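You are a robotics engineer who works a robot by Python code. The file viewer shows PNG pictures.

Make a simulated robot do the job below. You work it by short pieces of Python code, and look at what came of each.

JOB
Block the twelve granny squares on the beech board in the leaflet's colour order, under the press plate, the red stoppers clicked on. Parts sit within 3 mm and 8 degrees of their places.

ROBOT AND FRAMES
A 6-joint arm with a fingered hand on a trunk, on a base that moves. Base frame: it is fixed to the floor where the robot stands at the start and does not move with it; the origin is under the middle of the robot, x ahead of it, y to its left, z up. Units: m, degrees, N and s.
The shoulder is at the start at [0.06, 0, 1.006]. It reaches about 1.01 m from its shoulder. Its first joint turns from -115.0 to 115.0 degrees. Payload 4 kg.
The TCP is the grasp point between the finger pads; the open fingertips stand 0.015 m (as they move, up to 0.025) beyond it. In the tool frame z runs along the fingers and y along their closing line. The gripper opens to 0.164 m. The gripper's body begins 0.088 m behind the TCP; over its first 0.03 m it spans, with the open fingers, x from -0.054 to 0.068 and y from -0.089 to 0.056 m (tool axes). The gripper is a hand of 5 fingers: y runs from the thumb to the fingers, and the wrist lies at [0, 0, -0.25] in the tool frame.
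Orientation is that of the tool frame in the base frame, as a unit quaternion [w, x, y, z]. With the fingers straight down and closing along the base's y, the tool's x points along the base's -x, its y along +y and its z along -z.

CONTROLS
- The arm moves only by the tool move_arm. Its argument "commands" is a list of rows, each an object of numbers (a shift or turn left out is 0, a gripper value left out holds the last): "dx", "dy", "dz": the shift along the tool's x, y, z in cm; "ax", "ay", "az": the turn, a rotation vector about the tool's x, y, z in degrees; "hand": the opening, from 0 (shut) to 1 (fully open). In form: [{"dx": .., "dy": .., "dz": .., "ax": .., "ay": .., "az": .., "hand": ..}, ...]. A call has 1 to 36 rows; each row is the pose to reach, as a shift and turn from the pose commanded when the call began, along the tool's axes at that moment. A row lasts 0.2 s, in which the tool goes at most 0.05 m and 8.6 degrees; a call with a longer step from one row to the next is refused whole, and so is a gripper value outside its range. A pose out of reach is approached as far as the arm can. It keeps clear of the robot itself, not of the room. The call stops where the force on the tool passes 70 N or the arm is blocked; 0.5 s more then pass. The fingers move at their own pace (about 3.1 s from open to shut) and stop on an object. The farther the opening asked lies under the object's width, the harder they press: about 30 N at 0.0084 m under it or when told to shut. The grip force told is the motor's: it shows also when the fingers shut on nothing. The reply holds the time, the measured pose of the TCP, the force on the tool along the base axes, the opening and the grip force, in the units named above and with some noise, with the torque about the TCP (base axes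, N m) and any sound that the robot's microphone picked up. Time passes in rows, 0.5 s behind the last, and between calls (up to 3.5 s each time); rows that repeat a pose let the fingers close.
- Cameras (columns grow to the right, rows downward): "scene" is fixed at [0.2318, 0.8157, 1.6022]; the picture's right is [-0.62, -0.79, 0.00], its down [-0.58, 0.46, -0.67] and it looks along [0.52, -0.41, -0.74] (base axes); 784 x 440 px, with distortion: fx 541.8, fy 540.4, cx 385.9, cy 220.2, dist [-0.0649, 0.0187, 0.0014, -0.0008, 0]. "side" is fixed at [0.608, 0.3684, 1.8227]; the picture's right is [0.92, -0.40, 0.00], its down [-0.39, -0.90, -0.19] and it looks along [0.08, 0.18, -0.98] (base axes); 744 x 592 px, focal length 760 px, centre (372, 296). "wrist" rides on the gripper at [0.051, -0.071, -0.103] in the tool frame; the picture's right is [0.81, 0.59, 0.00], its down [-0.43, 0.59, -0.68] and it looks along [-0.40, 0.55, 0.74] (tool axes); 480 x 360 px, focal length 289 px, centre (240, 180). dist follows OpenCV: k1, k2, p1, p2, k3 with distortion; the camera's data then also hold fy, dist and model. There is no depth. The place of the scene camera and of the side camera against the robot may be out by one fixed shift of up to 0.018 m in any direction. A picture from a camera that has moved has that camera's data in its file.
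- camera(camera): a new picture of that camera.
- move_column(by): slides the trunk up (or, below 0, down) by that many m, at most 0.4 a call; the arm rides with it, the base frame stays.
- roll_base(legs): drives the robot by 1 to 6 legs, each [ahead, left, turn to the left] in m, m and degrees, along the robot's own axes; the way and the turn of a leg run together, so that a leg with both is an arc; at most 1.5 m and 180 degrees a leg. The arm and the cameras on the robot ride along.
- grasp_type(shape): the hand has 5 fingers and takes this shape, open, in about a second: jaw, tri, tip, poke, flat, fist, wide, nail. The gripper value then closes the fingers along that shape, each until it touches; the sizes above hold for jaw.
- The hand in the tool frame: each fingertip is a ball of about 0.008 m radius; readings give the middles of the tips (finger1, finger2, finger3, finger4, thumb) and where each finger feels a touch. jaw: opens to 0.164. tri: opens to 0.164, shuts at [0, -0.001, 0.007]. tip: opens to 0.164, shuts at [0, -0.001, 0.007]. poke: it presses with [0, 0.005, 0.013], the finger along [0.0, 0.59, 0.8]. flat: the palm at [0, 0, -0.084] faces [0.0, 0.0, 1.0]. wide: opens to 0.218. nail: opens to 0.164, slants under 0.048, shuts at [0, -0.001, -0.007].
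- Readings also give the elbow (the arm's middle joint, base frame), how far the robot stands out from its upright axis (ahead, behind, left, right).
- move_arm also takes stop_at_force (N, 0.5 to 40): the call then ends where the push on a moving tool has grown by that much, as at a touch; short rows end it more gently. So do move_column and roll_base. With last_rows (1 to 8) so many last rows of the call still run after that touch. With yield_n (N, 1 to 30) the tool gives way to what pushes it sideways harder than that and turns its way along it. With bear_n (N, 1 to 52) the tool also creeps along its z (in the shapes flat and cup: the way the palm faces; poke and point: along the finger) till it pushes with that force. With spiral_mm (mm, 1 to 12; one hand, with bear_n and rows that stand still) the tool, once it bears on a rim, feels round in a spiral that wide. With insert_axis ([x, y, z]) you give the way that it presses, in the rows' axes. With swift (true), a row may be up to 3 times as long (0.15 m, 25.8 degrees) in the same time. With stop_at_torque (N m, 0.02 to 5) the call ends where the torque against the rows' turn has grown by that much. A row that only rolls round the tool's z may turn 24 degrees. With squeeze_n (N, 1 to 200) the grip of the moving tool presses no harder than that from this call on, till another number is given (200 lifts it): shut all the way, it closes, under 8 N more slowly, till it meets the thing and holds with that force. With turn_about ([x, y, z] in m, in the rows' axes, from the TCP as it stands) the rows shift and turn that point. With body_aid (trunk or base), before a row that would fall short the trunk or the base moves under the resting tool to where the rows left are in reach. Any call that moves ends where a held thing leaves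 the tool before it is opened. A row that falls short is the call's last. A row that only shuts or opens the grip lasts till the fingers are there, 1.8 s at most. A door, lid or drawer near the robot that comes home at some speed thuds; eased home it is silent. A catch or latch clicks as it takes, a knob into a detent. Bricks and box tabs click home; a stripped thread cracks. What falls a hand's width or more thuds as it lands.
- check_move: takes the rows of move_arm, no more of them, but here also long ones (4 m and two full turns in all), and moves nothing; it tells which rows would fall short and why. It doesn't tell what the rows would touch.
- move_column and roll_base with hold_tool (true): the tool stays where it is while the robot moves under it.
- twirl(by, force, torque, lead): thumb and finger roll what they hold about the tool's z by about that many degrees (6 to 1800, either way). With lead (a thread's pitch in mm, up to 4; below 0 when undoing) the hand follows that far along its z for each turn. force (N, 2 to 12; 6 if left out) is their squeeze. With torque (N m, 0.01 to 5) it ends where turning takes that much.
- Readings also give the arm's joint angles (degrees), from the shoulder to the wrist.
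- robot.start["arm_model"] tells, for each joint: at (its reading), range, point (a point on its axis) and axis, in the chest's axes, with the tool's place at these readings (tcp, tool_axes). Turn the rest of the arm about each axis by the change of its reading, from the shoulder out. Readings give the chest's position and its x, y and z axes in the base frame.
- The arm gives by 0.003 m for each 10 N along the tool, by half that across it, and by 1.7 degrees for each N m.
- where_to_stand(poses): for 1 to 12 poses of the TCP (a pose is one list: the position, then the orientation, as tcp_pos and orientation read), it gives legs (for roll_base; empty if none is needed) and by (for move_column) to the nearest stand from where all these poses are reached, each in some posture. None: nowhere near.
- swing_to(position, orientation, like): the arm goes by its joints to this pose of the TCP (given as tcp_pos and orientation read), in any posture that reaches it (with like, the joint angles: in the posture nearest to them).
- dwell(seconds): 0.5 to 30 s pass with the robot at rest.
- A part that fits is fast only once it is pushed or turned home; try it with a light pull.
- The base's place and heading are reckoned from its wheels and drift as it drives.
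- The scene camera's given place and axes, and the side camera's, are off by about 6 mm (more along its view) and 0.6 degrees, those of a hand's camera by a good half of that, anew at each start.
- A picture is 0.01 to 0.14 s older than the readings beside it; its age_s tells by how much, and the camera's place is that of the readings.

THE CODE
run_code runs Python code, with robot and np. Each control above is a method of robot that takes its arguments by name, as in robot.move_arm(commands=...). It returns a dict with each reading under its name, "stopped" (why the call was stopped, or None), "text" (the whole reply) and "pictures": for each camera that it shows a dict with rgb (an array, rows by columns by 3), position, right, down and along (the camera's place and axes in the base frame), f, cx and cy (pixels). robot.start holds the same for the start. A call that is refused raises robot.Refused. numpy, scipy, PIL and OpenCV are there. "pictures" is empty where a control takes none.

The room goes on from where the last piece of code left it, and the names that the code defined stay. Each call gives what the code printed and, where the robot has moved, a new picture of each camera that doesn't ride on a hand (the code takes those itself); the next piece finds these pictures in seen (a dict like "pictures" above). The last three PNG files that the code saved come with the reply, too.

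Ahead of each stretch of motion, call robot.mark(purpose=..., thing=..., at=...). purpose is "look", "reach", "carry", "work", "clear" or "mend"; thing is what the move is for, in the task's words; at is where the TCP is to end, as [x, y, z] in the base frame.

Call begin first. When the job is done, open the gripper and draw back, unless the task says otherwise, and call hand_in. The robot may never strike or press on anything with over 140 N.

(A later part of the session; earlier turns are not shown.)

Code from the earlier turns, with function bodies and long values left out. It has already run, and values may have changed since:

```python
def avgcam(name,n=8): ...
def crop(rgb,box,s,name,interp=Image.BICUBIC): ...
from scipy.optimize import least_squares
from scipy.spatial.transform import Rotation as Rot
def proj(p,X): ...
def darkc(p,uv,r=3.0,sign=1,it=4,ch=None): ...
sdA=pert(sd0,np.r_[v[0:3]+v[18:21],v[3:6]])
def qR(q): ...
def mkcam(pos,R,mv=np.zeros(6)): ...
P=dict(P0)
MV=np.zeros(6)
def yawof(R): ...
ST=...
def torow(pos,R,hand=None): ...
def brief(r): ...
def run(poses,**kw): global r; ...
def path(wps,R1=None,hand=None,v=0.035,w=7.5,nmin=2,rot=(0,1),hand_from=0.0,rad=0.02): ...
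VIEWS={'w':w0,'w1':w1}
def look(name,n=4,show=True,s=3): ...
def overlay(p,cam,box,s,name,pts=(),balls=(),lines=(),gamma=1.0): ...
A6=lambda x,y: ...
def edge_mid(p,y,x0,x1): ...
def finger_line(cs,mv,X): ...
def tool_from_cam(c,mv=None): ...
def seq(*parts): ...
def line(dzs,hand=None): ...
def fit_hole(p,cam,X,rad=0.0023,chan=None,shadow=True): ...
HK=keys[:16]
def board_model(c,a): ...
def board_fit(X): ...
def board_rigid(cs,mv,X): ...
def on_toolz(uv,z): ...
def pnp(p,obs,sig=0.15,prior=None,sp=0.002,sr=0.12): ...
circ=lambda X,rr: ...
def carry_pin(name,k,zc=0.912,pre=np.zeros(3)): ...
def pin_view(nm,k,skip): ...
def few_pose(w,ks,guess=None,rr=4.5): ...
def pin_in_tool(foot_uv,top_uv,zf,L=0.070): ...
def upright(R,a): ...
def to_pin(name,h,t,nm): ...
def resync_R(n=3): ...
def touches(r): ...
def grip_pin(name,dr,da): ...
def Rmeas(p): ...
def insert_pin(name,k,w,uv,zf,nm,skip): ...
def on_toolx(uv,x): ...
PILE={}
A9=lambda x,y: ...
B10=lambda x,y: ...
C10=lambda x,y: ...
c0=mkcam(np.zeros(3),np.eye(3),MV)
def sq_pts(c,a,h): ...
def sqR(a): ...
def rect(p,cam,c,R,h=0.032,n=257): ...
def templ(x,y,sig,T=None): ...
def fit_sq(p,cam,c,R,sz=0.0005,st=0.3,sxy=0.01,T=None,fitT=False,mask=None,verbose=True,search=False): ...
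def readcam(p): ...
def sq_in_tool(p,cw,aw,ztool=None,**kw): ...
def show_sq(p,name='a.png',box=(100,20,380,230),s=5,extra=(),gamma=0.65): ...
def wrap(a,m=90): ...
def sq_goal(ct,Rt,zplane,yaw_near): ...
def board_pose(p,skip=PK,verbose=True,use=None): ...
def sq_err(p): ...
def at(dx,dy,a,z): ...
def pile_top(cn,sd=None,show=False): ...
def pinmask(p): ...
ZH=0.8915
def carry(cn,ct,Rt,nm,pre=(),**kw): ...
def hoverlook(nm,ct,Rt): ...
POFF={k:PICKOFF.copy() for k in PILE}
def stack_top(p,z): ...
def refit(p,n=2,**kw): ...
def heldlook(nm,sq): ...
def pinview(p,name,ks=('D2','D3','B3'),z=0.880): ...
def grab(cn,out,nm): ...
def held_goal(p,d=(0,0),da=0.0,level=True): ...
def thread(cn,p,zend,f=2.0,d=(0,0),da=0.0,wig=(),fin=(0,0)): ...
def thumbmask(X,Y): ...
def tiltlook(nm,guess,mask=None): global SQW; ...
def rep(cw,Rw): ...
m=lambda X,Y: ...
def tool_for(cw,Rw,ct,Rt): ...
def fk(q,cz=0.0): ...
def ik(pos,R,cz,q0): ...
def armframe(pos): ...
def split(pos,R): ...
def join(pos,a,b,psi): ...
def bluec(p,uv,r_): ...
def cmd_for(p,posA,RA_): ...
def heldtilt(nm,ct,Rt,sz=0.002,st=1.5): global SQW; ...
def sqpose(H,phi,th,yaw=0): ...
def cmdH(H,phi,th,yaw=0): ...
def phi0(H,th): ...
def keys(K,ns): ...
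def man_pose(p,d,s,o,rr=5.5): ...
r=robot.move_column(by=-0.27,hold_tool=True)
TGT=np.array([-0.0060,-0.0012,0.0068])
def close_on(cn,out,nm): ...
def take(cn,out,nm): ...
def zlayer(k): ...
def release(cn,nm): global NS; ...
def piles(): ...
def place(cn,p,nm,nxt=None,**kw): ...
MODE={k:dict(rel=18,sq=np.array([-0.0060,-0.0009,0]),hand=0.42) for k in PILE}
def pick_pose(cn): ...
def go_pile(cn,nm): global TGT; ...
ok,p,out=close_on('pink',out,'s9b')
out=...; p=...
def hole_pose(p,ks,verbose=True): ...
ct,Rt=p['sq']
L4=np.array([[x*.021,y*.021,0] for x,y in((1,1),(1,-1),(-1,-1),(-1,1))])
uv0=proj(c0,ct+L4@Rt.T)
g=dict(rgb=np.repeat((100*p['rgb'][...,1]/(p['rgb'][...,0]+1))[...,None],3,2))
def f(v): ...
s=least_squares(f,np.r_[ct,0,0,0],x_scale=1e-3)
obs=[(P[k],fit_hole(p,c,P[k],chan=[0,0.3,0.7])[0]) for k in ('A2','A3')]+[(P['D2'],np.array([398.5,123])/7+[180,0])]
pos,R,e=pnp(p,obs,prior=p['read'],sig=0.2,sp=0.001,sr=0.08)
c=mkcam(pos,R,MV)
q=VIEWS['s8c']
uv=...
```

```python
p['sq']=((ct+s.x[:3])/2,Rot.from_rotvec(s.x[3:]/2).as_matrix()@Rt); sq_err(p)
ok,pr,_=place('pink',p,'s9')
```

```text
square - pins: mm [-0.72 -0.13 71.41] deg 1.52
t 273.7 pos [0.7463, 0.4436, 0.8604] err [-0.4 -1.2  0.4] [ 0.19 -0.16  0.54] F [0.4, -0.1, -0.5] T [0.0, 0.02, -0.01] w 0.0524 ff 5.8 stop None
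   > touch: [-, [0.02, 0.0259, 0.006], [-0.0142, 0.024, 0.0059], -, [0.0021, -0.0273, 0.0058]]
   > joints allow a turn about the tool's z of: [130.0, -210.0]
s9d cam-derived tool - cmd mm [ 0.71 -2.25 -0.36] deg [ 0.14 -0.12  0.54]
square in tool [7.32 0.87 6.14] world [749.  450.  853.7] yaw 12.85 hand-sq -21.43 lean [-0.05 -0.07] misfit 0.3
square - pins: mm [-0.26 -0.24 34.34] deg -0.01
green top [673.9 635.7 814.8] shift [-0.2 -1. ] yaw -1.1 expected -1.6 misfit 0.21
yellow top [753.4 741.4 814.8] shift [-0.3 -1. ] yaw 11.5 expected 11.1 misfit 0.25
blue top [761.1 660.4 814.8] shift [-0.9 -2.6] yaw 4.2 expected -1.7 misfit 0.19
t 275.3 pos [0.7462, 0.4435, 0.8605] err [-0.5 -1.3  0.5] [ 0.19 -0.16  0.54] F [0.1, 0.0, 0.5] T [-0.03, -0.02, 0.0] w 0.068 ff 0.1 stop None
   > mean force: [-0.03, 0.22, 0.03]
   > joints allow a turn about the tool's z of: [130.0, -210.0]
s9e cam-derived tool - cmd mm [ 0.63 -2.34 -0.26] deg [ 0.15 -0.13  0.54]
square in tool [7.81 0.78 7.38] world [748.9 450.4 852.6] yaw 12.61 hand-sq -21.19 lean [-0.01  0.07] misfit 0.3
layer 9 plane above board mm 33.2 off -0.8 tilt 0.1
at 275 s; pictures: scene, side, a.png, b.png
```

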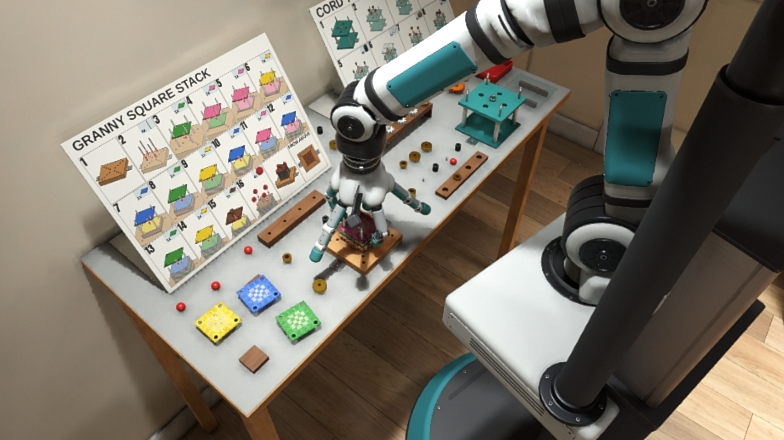

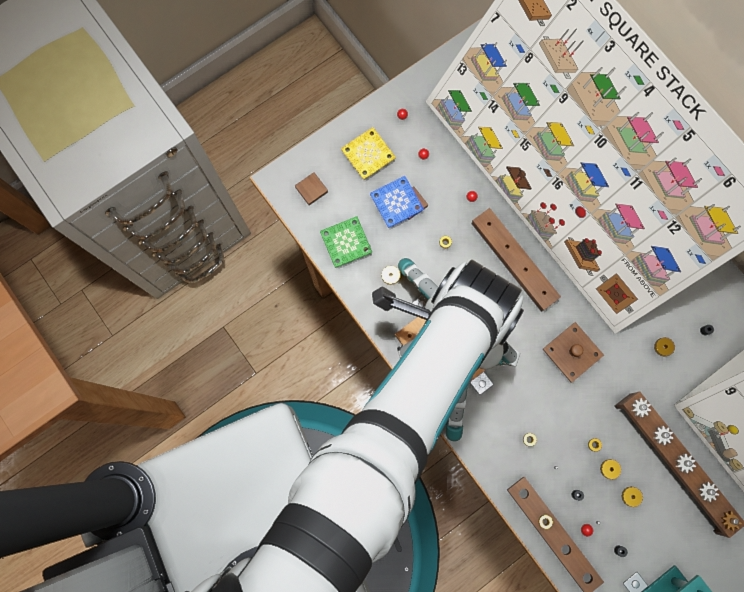

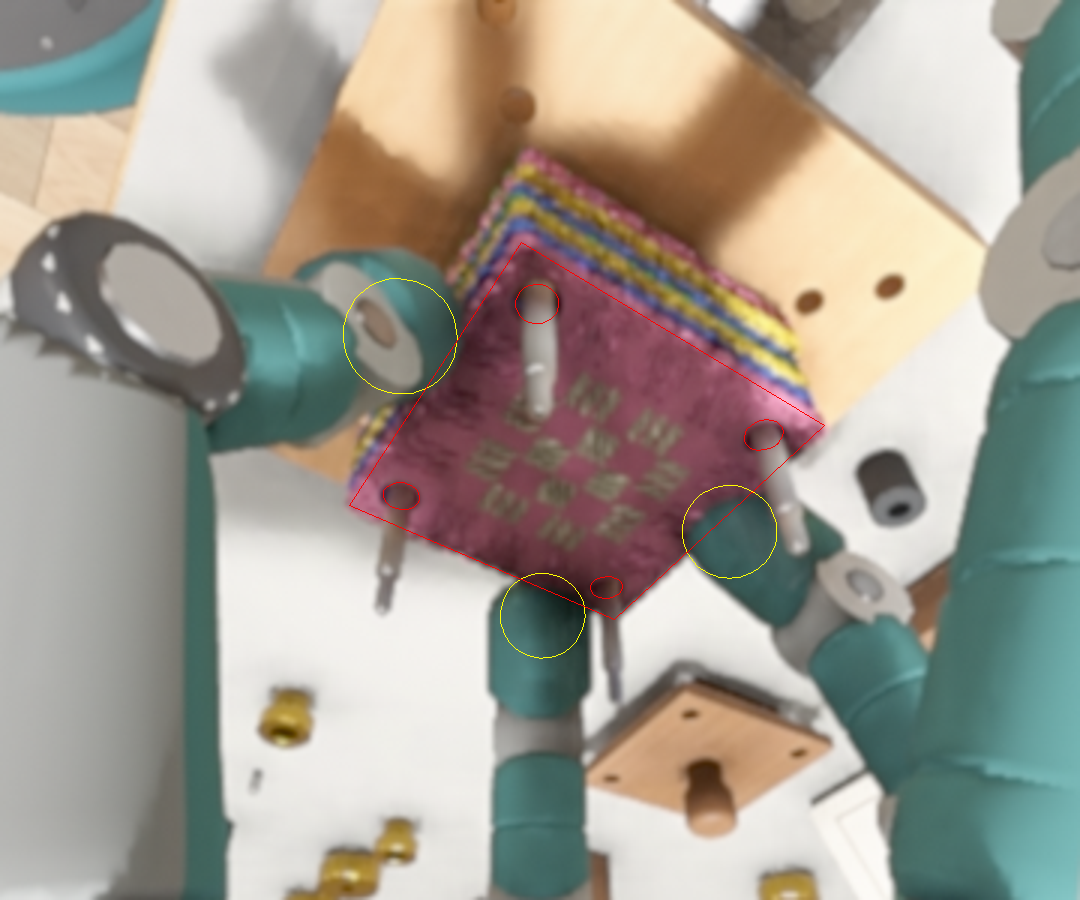

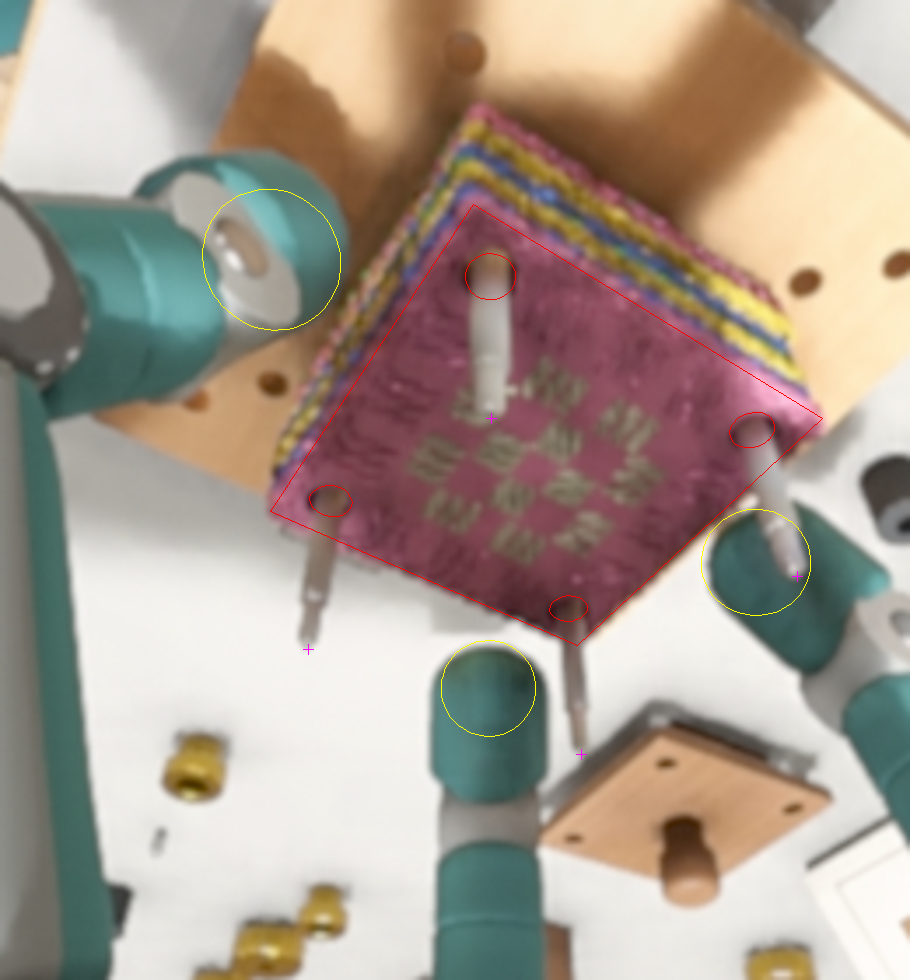

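```python
sd=avgcam('side',16)
overlay(sd,sdA,(285,160,440,235),9,'a.png',pts=[np.r_[PILE['pink']['c'][:2],0.8115],np.r_[PILE['blue']['c'][:2],0.8115],np.array([0.7725,0.6563,0.8115]),np.array([0.6658,0.7257,0.8115])],gamma=0.8)
crop(VIEWS['s9a']['rgb'],(200,200,480,360),5,'b.png')
```

```text
at 275 s; pictures: a.png, b.png
```

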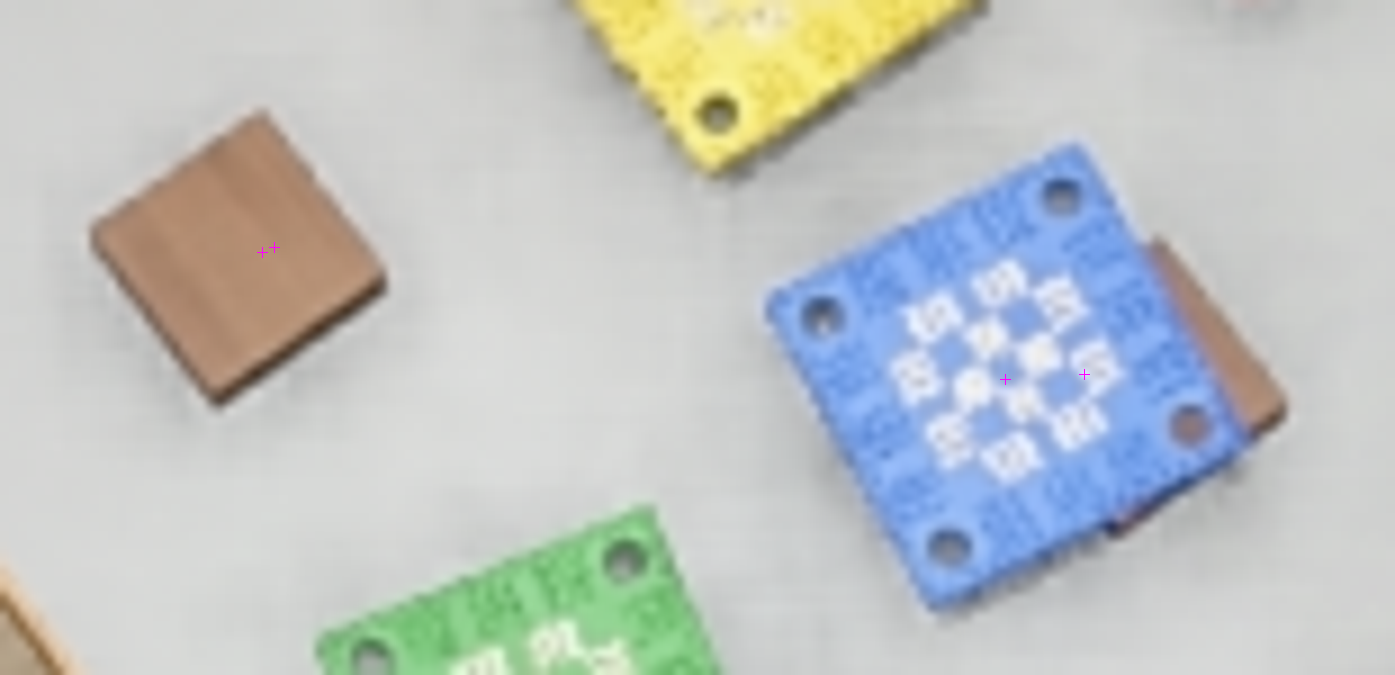

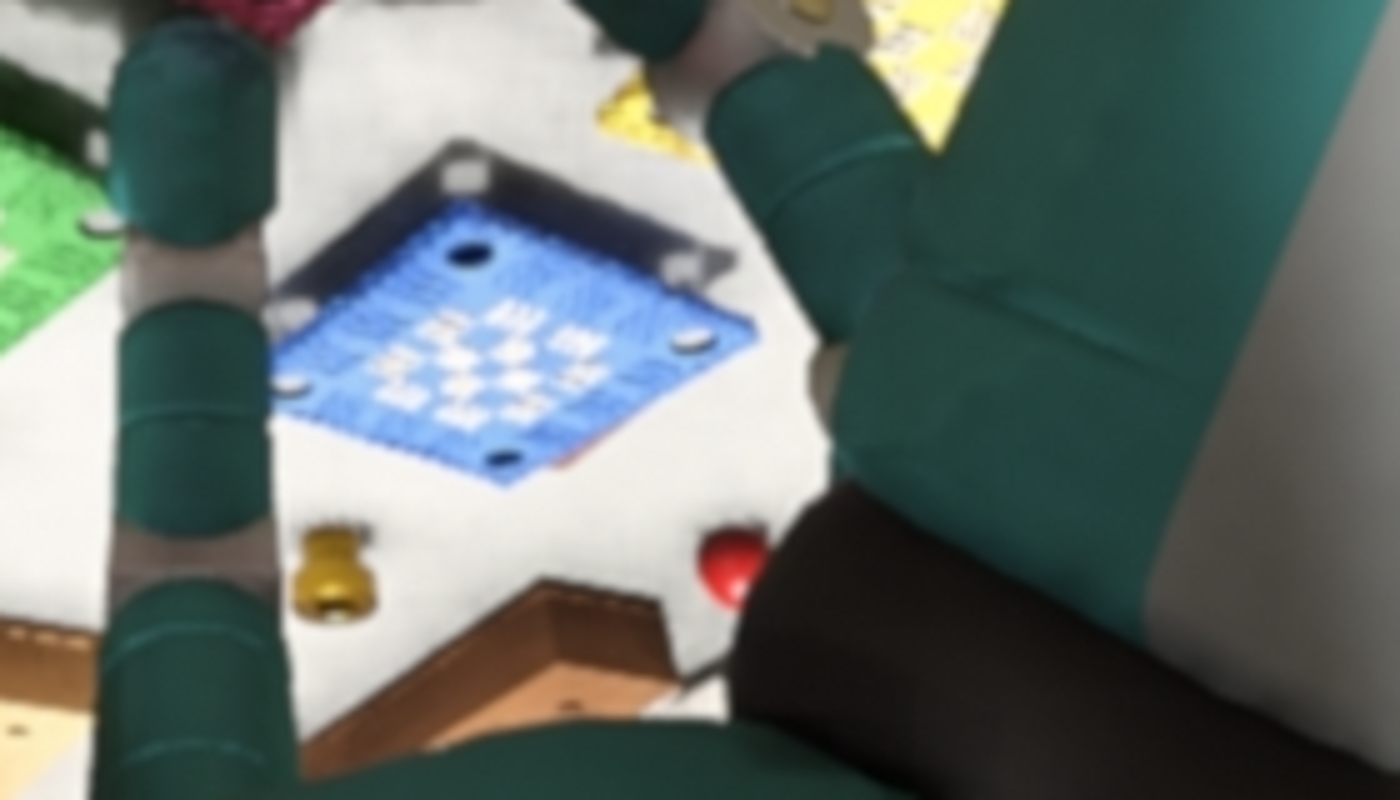

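```python
MODE['blue']=dict(rel=18,sq=np.array([-0.0048,-0.0079,0]),hand=0.49); print(POFF)
POFF['blue'][2]=0.0046
p,out=go_pile('blue','s10a'); print(TGT)
```

```text
{'green': array([0.00033245, 0.00127403, 0.00457654]), 'pink': array([0.00092008, 0.00171371, 0.00379581]), 'yellow': array([0.00082322, 0.0018251 , 0.00433872]), 'blue': array([0.00079857, 0.00153207, 0.00416519])}
t 278.4 pos [0.7663, 0.6687, 0.8197] err [-1.1 -0.7  0.3] [ 0.06 -0.32  0.02] F [0.3, 0.2, 0.5] T [0.07, 0.02, 0.0] w 0.079 ff 0.1 stop None
   > joints allow a turn about the tool's z of: [140.0, -200.0]
s10a cam-derived tool - cmd mm [ 0.4  -1.38  0.18] deg [-0.03 -0.25  0.08]
square in tool [-4.87 -8.31  5.94] world [761.2 660.7 813.7] yaw 4.04 hand-sq 18.16 lean [-0.09 -0.  ] misfit 0.22
[-0.0048 -0.0082  0.0068]
at 278 s; pictures: scene, side, a.png
```

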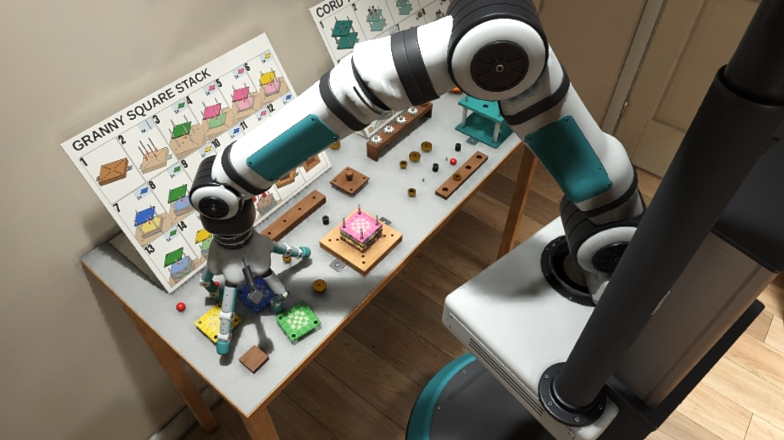

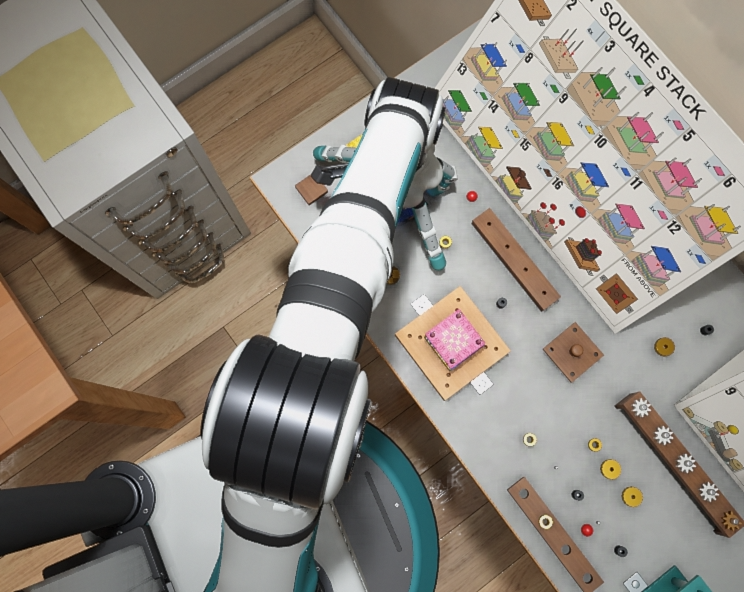

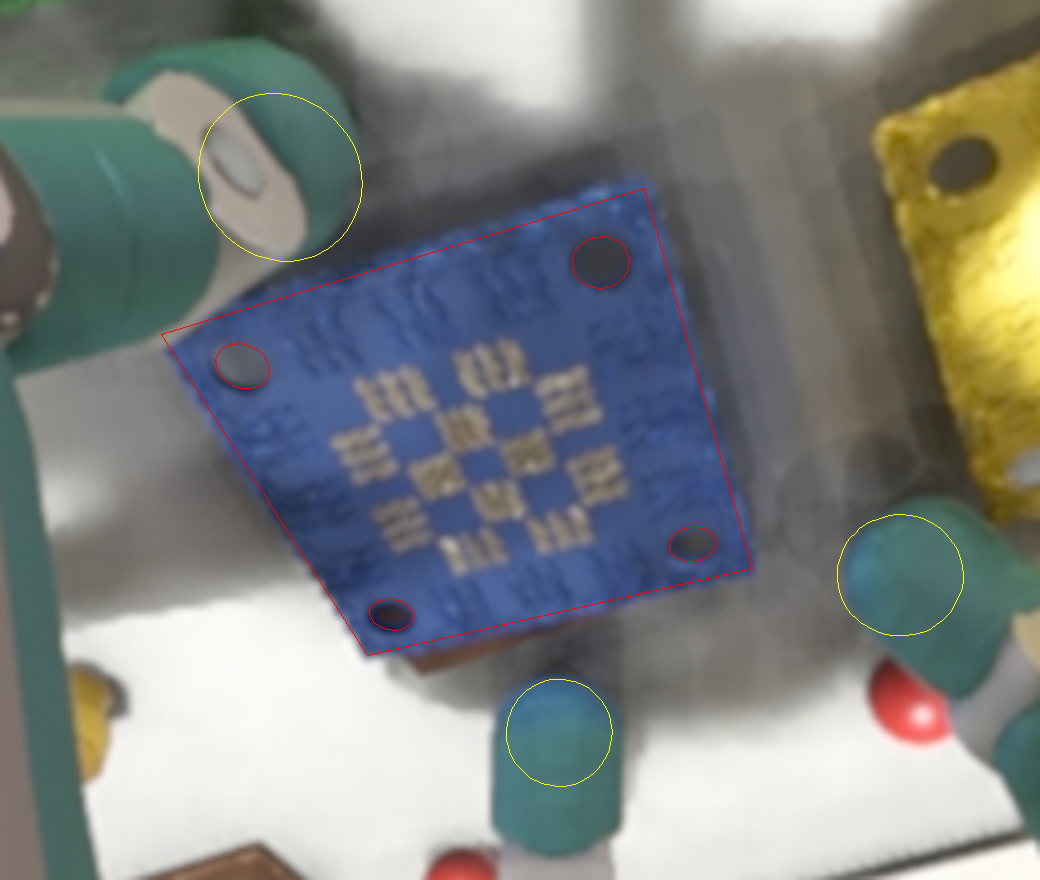

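```python
def close_on(cn,out,nm,n=2,guess=None):
    ct,Rt,cw,aw=out; d=ct-TGT; POFF[cn]=POFF[cn]+0.6*ST['R']@d
    d[:2]*=(np.linalg.norm(d[:2])>0.0014); d[2]*=(abs(d[2])>0.0008)*0.7
    g=ST['pos']+ST['R']@d; R=ST['R']
    robot.mark(purpose='reach',thing=cn+' granny square',at=[float(x) for x in g])
    run(([(g,R,ST['hand'])] if np.abs(d).max()>0 else [])+[(g,R,0.0)]*n,squeeze_n=6)
    p=look(nm,n=3,show=False); out=sq_in_tool(p,cw if guess is None else cw+guess,aw,sz=0.002,st=0.4,search=guess is not None); show_sq(p,'b.png',box=(100,40,340,240),s=4)
    ok=touches(r)==3 and 0.0056<out[0][2]<0.0079 and r['finger_force']>3 and np.degrees(np.linalg.norm(out[1][:2,2]))<1.5
    print('hold ok',ok,touches(r)); return ok,p,out
ok,p,out=close_on('blue',out,'s10b',n=4,guess=np.array([0.005,0.001,0])); print(r['fingertips'])
```

```text
t 280.7 pos [0.7672, 0.6689, 0.8208] err [-0.2 -0.5  0.8] [ 0.06 -0.32  0.02] F [-0.5, -0.1, 0.6] T [-0.01, 0.0, 0.0] w 0.0525 ff 5.3 stop None
   > mean force: [-0.14, 0.03, 0.56]
   > touch: [-, [0.0149, 0.0257, 0.0062], [-0.0196, 0.0265, 0.0076], -, [-0.0015, -0.0272, 0.0065]]
   > joints allow a turn about the tool's z of: [140.0, -200.0]
s10b cam-derived tool - cmd mm [ 0.81 -1.17  2.48] deg [-0.01 -0.33 -0.02]
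square in tool [-6.68  0.38  6.98] world [770.6 662.5 814.7] yaw 5.87 hand-sq 16.29 lean [ 0.01 -0.56] misfit 0.22
hold ok True 3
[[0.1, -0.0324, -0.0012], [0.0198, 0.0278, 0.0062], [-0.0223, 0.031, 0.0064], [-0.1004, -0.0331, -0.0002], [0.0008, -0.0331, 0.007]]
at 281 s; pictures: scene, side, b.png
```

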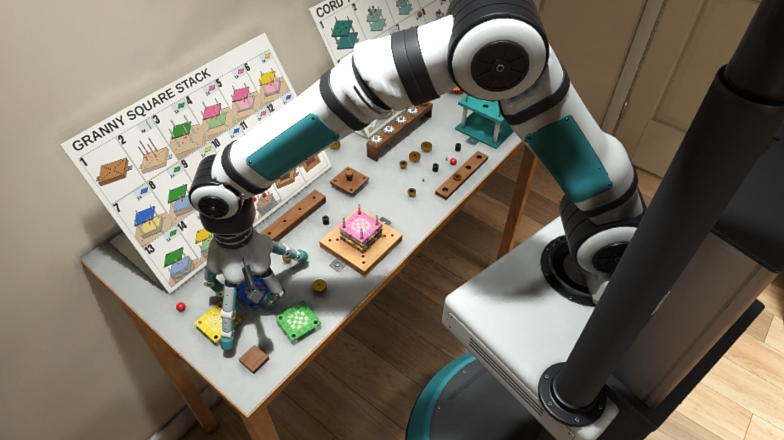

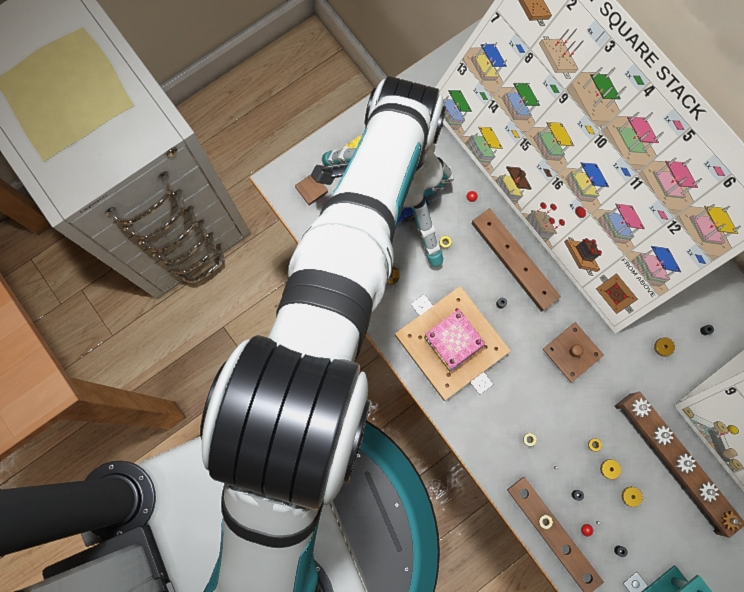

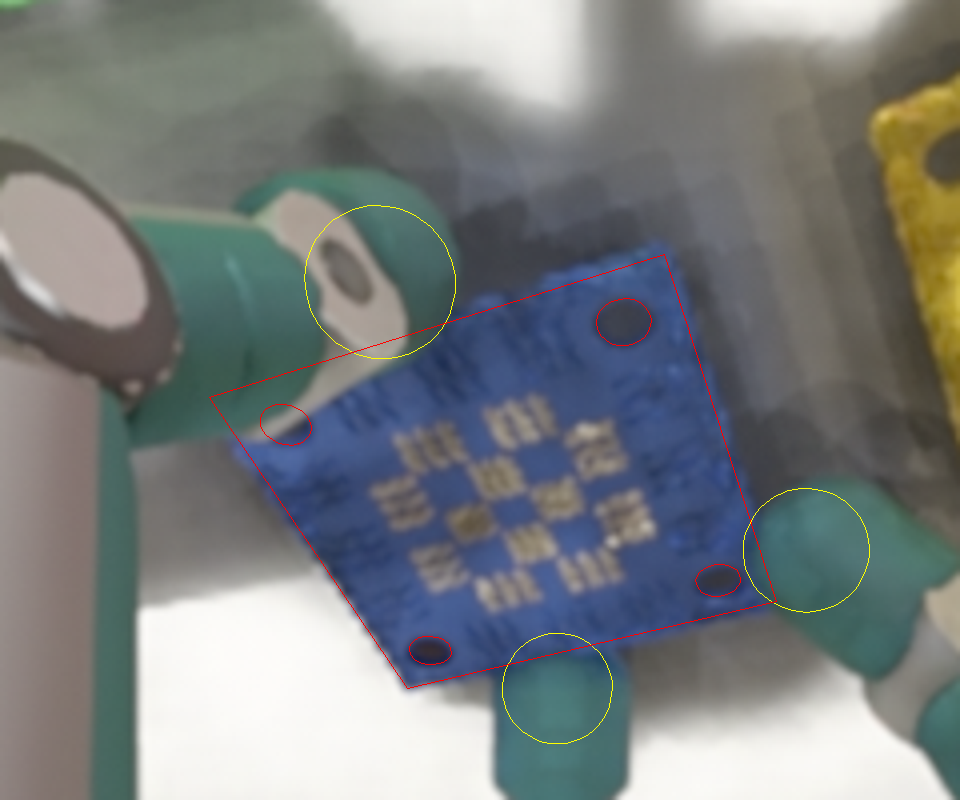

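```python
p,out=take('blue',out,'s10c')
```

```text
t 284.0 pos [0.7451, 0.4564, 0.8982] err [-0.1 -1.   0.7] [ 0.14 -0.21  0.03] F [-0.3, -0.1, 0.0] T [-0.01, -0.04, 0.03] w 0.0531 ff 5.9 stop None
   > touch: [-, [0.0137, 0.0274, 0.0057], [-0.021, 0.0264, 0.0074], -, [-0.0025, -0.0271, 0.0073]]
   > joints allow a turn about the tool's z of: [170.0, -170.0]
s10c cam-derived tool - cmd mm [ 1.51 -3.13  0.36] deg [-0.02 -0.29 -0.03]
square in tool [-6.7   0.35  6.59] world [749.5 449.7 891.4] yaw 12.29 hand-sq 16.85 lean [ 0.1  -0.11] misfit 0.23
board pnp rms 0.03 tool [0.74623 0.45526 0.8982 ] -cmd [ 1.08 -2.16  0.72] -read [ 0.35 -0.08  0.18] rot [ 0.05 -0.25  0.03] ['A3', 'C2', 'C3']
square - pins: mm [ 0.59 -0.68 72.21] deg -0.54
square in tool [-6.57  0.19  6.36] world [749.3 449.7 891.7] yaw 12.36 hand-sq 16.78 lean [ 0.31 -0.31] misfit 0.23
square - pins: mm [ 0.39 -0.64 72.43] deg -0.46
at 284 s; pictures: scene, side, a.png
```

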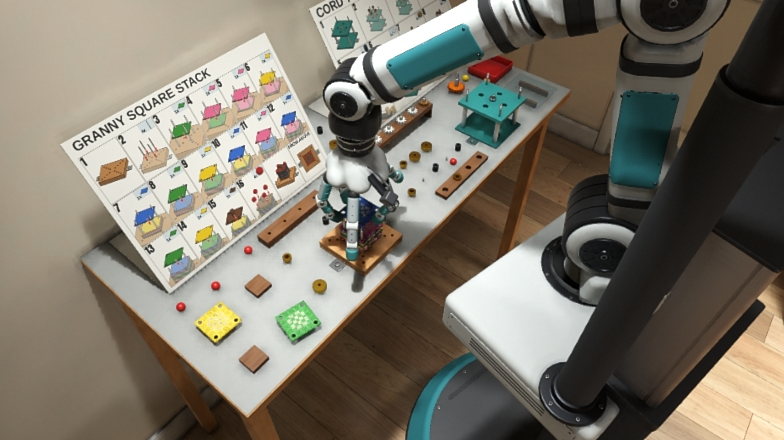

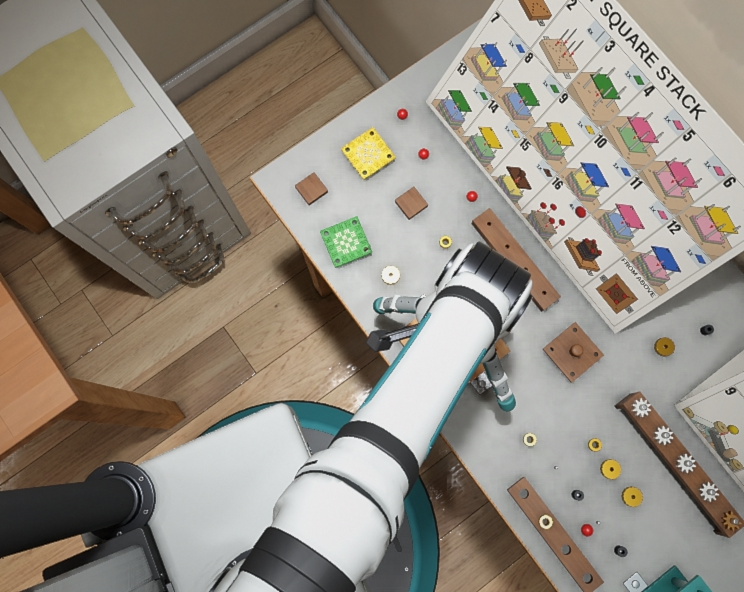

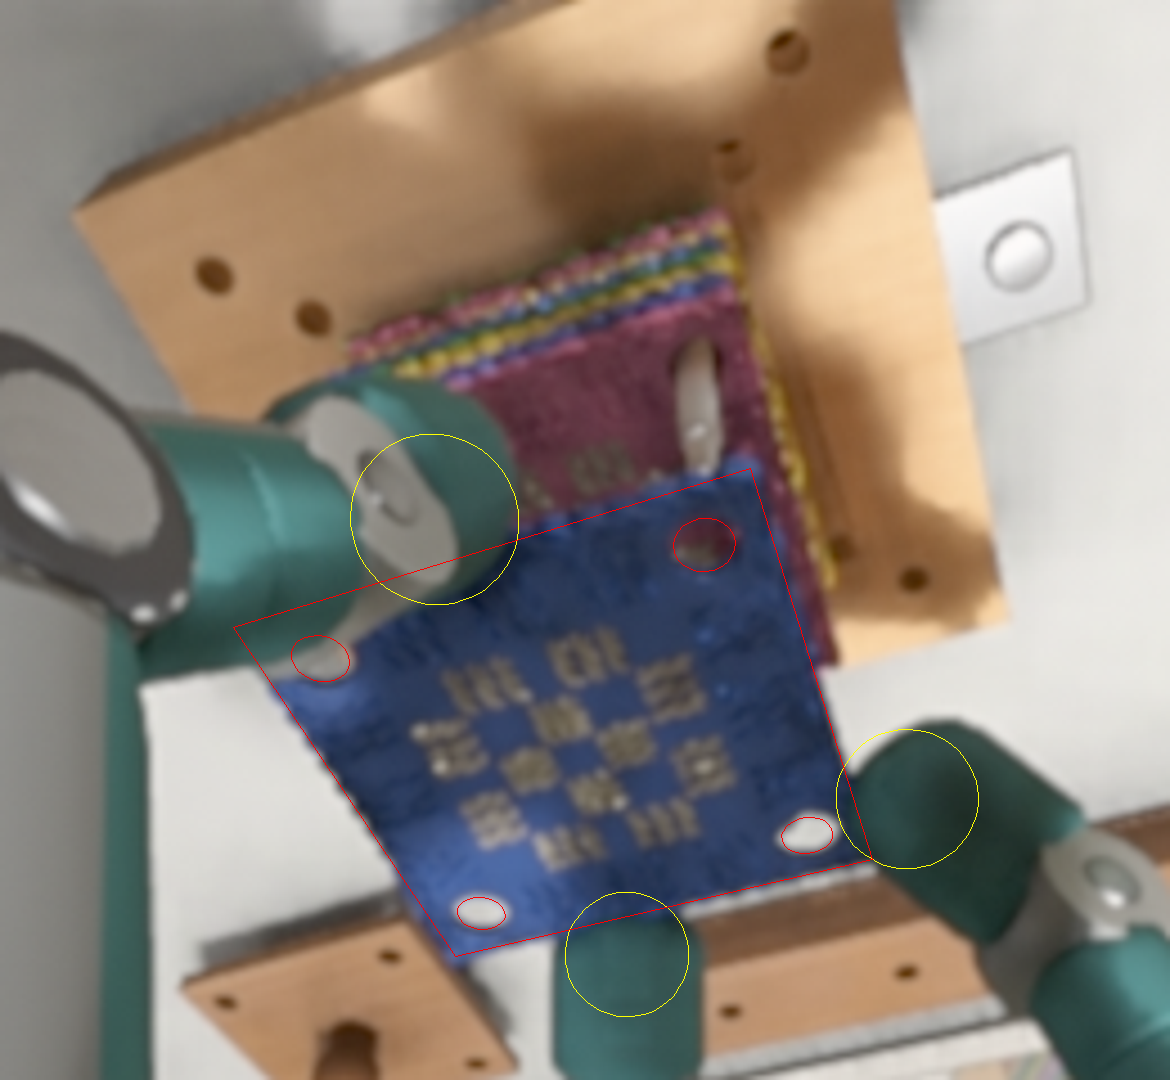

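```python
PRIOR=np.array([0.0003,-0.0016])
ok,p,out=place('blue',p,'s10','green')
```

```text
t 287.1 pos [0.744, 0.4568, 0.8644] err [-1.1 -1.   0.6] [-0.06 -0.1   0.14] F [0.7, 0.3, 0.3] T [0.0, -0.01, -0.03] w 0.0536 ff 5.6 stop None
   > touch: [-, [0.0138, 0.0271, 0.0052], [-0.0214, 0.0255, 0.0077], -, [-0.0013, -0.0269, 0.0066]]
   > joints allow a turn about the tool's z of: [170.0, -170.0]
s10d cam-derived tool - cmd mm [ 0.48 -1.89 -0.44] deg [-0.08 -0.2   0.02]
square in tool [-6.79  0.32  6.53] world [748.4 450.6 857.4] yaw 12.85 hand-sq 16.83 lean [ 0.03 -0.17] misfit 0.21
square - pins: mm [-0.79  0.32 37.98] deg -0.0
green top [673.9 635.7 814.8] shift [-0.2 -1. ] yaw -1.0 expected -1.6 misfit 0.21
yellow top [753.4 741.4 814.8] shift [-0.3 -1. ] yaw 11.6 expected 11.1 misfit 0.25
t 288.8 pos [0.744, 0.4568, 0.8646] err [-1.1 -1.   0.8] [-0.02 -0.26  0.14] F [0.0, -0.6, 0.5] T [-0.03, -0.02, 0.0] w 0.0688 ff 0.0 stop None
   > mean force: [0.02, -0.06, 0.1]
   > joints allow a turn about the tool's z of: [170.0, -170.0]
s10e cam-derived tool - cmd mm [ 0.53 -1.94 -0.2 ] deg [-0.05 -0.23  0.02]
square in tool [-6.87 -0.04  7.08] world [748.2 450.3 857.1] yaw 13.47 hand-sq 16.22 lean [-0.04  0.  ] misfit 0.2
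layer 10 plane above board mm 37.6 off -0.4 tilt 0.0
t 291.9 pos [0.6736, 0.6406, 0.8199] err [ 0.2 -2.4  0.5] [0.32 0.05 0.29] F [-0.1, -0.3, 0.0] T [0.03, 0.0, -0.02] w 0.0688 ff 0.1 stop None
   > joints allow a turn about the tool's z of: [130.0, -210.0]
s11a cam-derived tool - cmd mm [ 1.16 -1.1   0.44] deg [ 0.23 -0.03  0.32]
square in tool [-5.56 -1.33  6.76] world [674.4 635.6 813.1] yaw -0.98 hand-sq 18.24 lean [-0.2  0. ] misfit 0.19
at 292 s; pictures: scene, side, b.png, a.png
```

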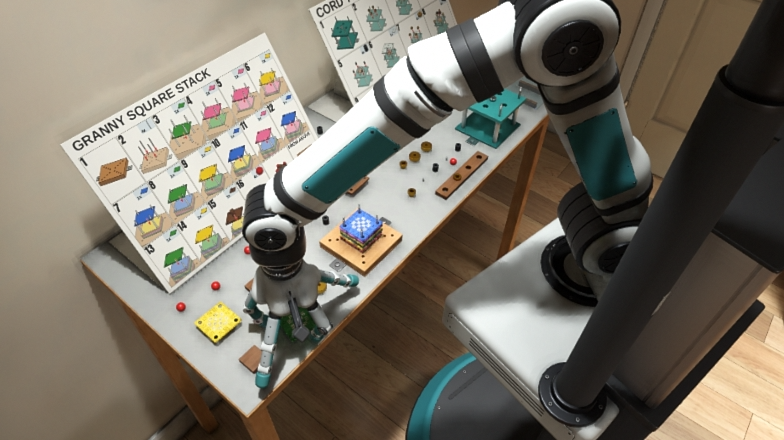

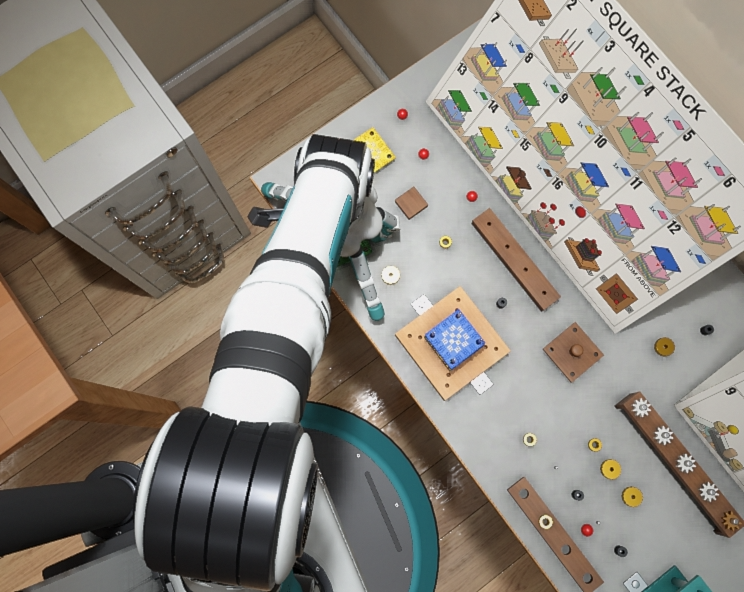

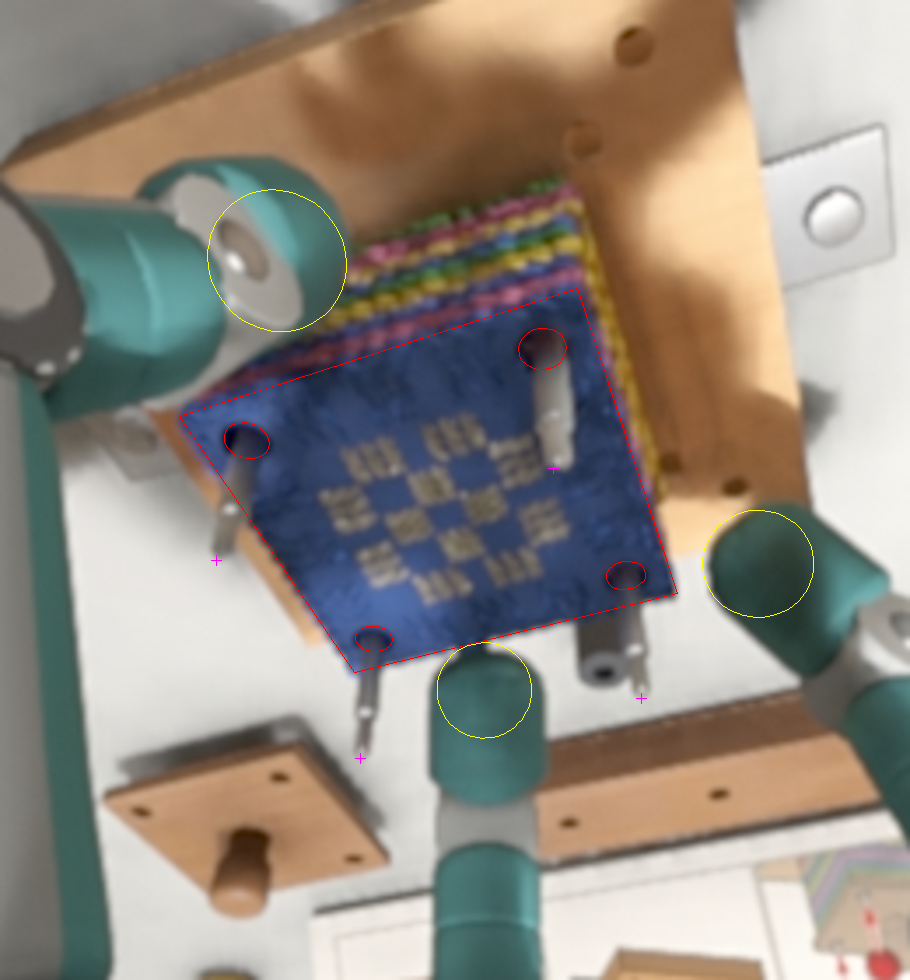

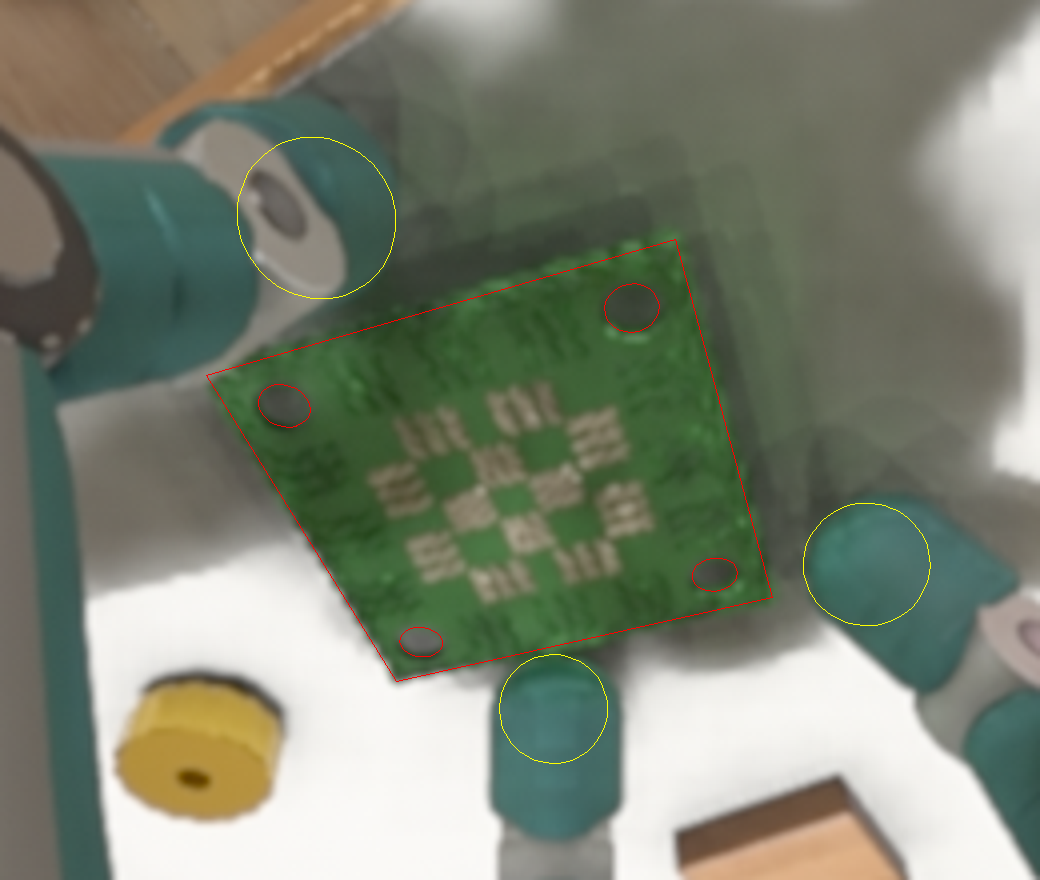

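```python
ok,p,out=close_on('green',out,'s11b')
if ok: p,out=take('green',out,'s11c')
```

```text
t 293.2 pos [0.6733, 0.6404, 0.8201] err [-0.1 -2.6  0.7] [0.32 0.05 0.29] F [-0.5, -0.3, 0.1] T [0.01, 0.03, 0.01] w 0.0553 ff 5.9 stop None
   > mean force: [0.08, 0.02, 0.13]
   > touch: [-, [0.0153, 0.0271, 0.006], [-0.0208, 0.0253, 0.0067], -, [-0.0022, -0.0278, 0.0074]]
   > joints allow a turn about the tool's z of: [130.0, -210.0]
s11b cam-derived tool - cmd mm [ 0.79 -1.3   0.56] deg [ 0.23 -0.04  0.33]
square in tool [-5.3  -0.2   6.44] world [675.1 635.9 813.6] yaw -1.7 hand-sq 18.96 lean [ 0.11 -0.65] misfit 0.18
hold ok True 3
t 296.5 pos [0.7453, 0.4549, 0.8961] err [-0.8 -1.5 -0.8] [0.31 0.09 0.28] F [-0.4, 0.1, 0.2] T [-0.04, -0.01, -0.05] w 0.0552 ff 6.4 stop None
   > touch: [-, [0.0142, 0.0266, 0.0067], [-0.0203, 0.0247, 0.0066], -, [-0.0022, -0.0288, 0.0062]]
   > joints allow a turn about the tool's z of: [170.0, -170.0]
s11c cam-derived tool - cmd mm [ 0.08 -2.21 -0.54] deg [ 0.07 -0.07  0.19]
square in tool [-5.57 -0.31  6.45] world [748.4 449.7 889.8] yaw 12.52 hand-sq 19.54 lean [-0.1   0.01] misfit 0.19
board pnp rms 0.04 tool [0.74641 0.45368 0.89672] -cmd [ 0.29 -2.69 -0.22] -read [ 0.66 -0.85  0.47] rot [0.17 0.   0.25] ['C2', 'C3']
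square - pins: mm [-0.13 -1.45 70.84] deg -0.33
square in tool [-5.65 -0.22  6.59] world [748.6 449.7 889.6] yaw 12.51 hand-sq 19.54 lean [-0.29  0.03] misfit 0.19
square - pins: mm [-1.00e-02 -1.46e+00  7.07e+01] deg -0.33
at 297 s; pictures: scene, side, b.png, a.png
```

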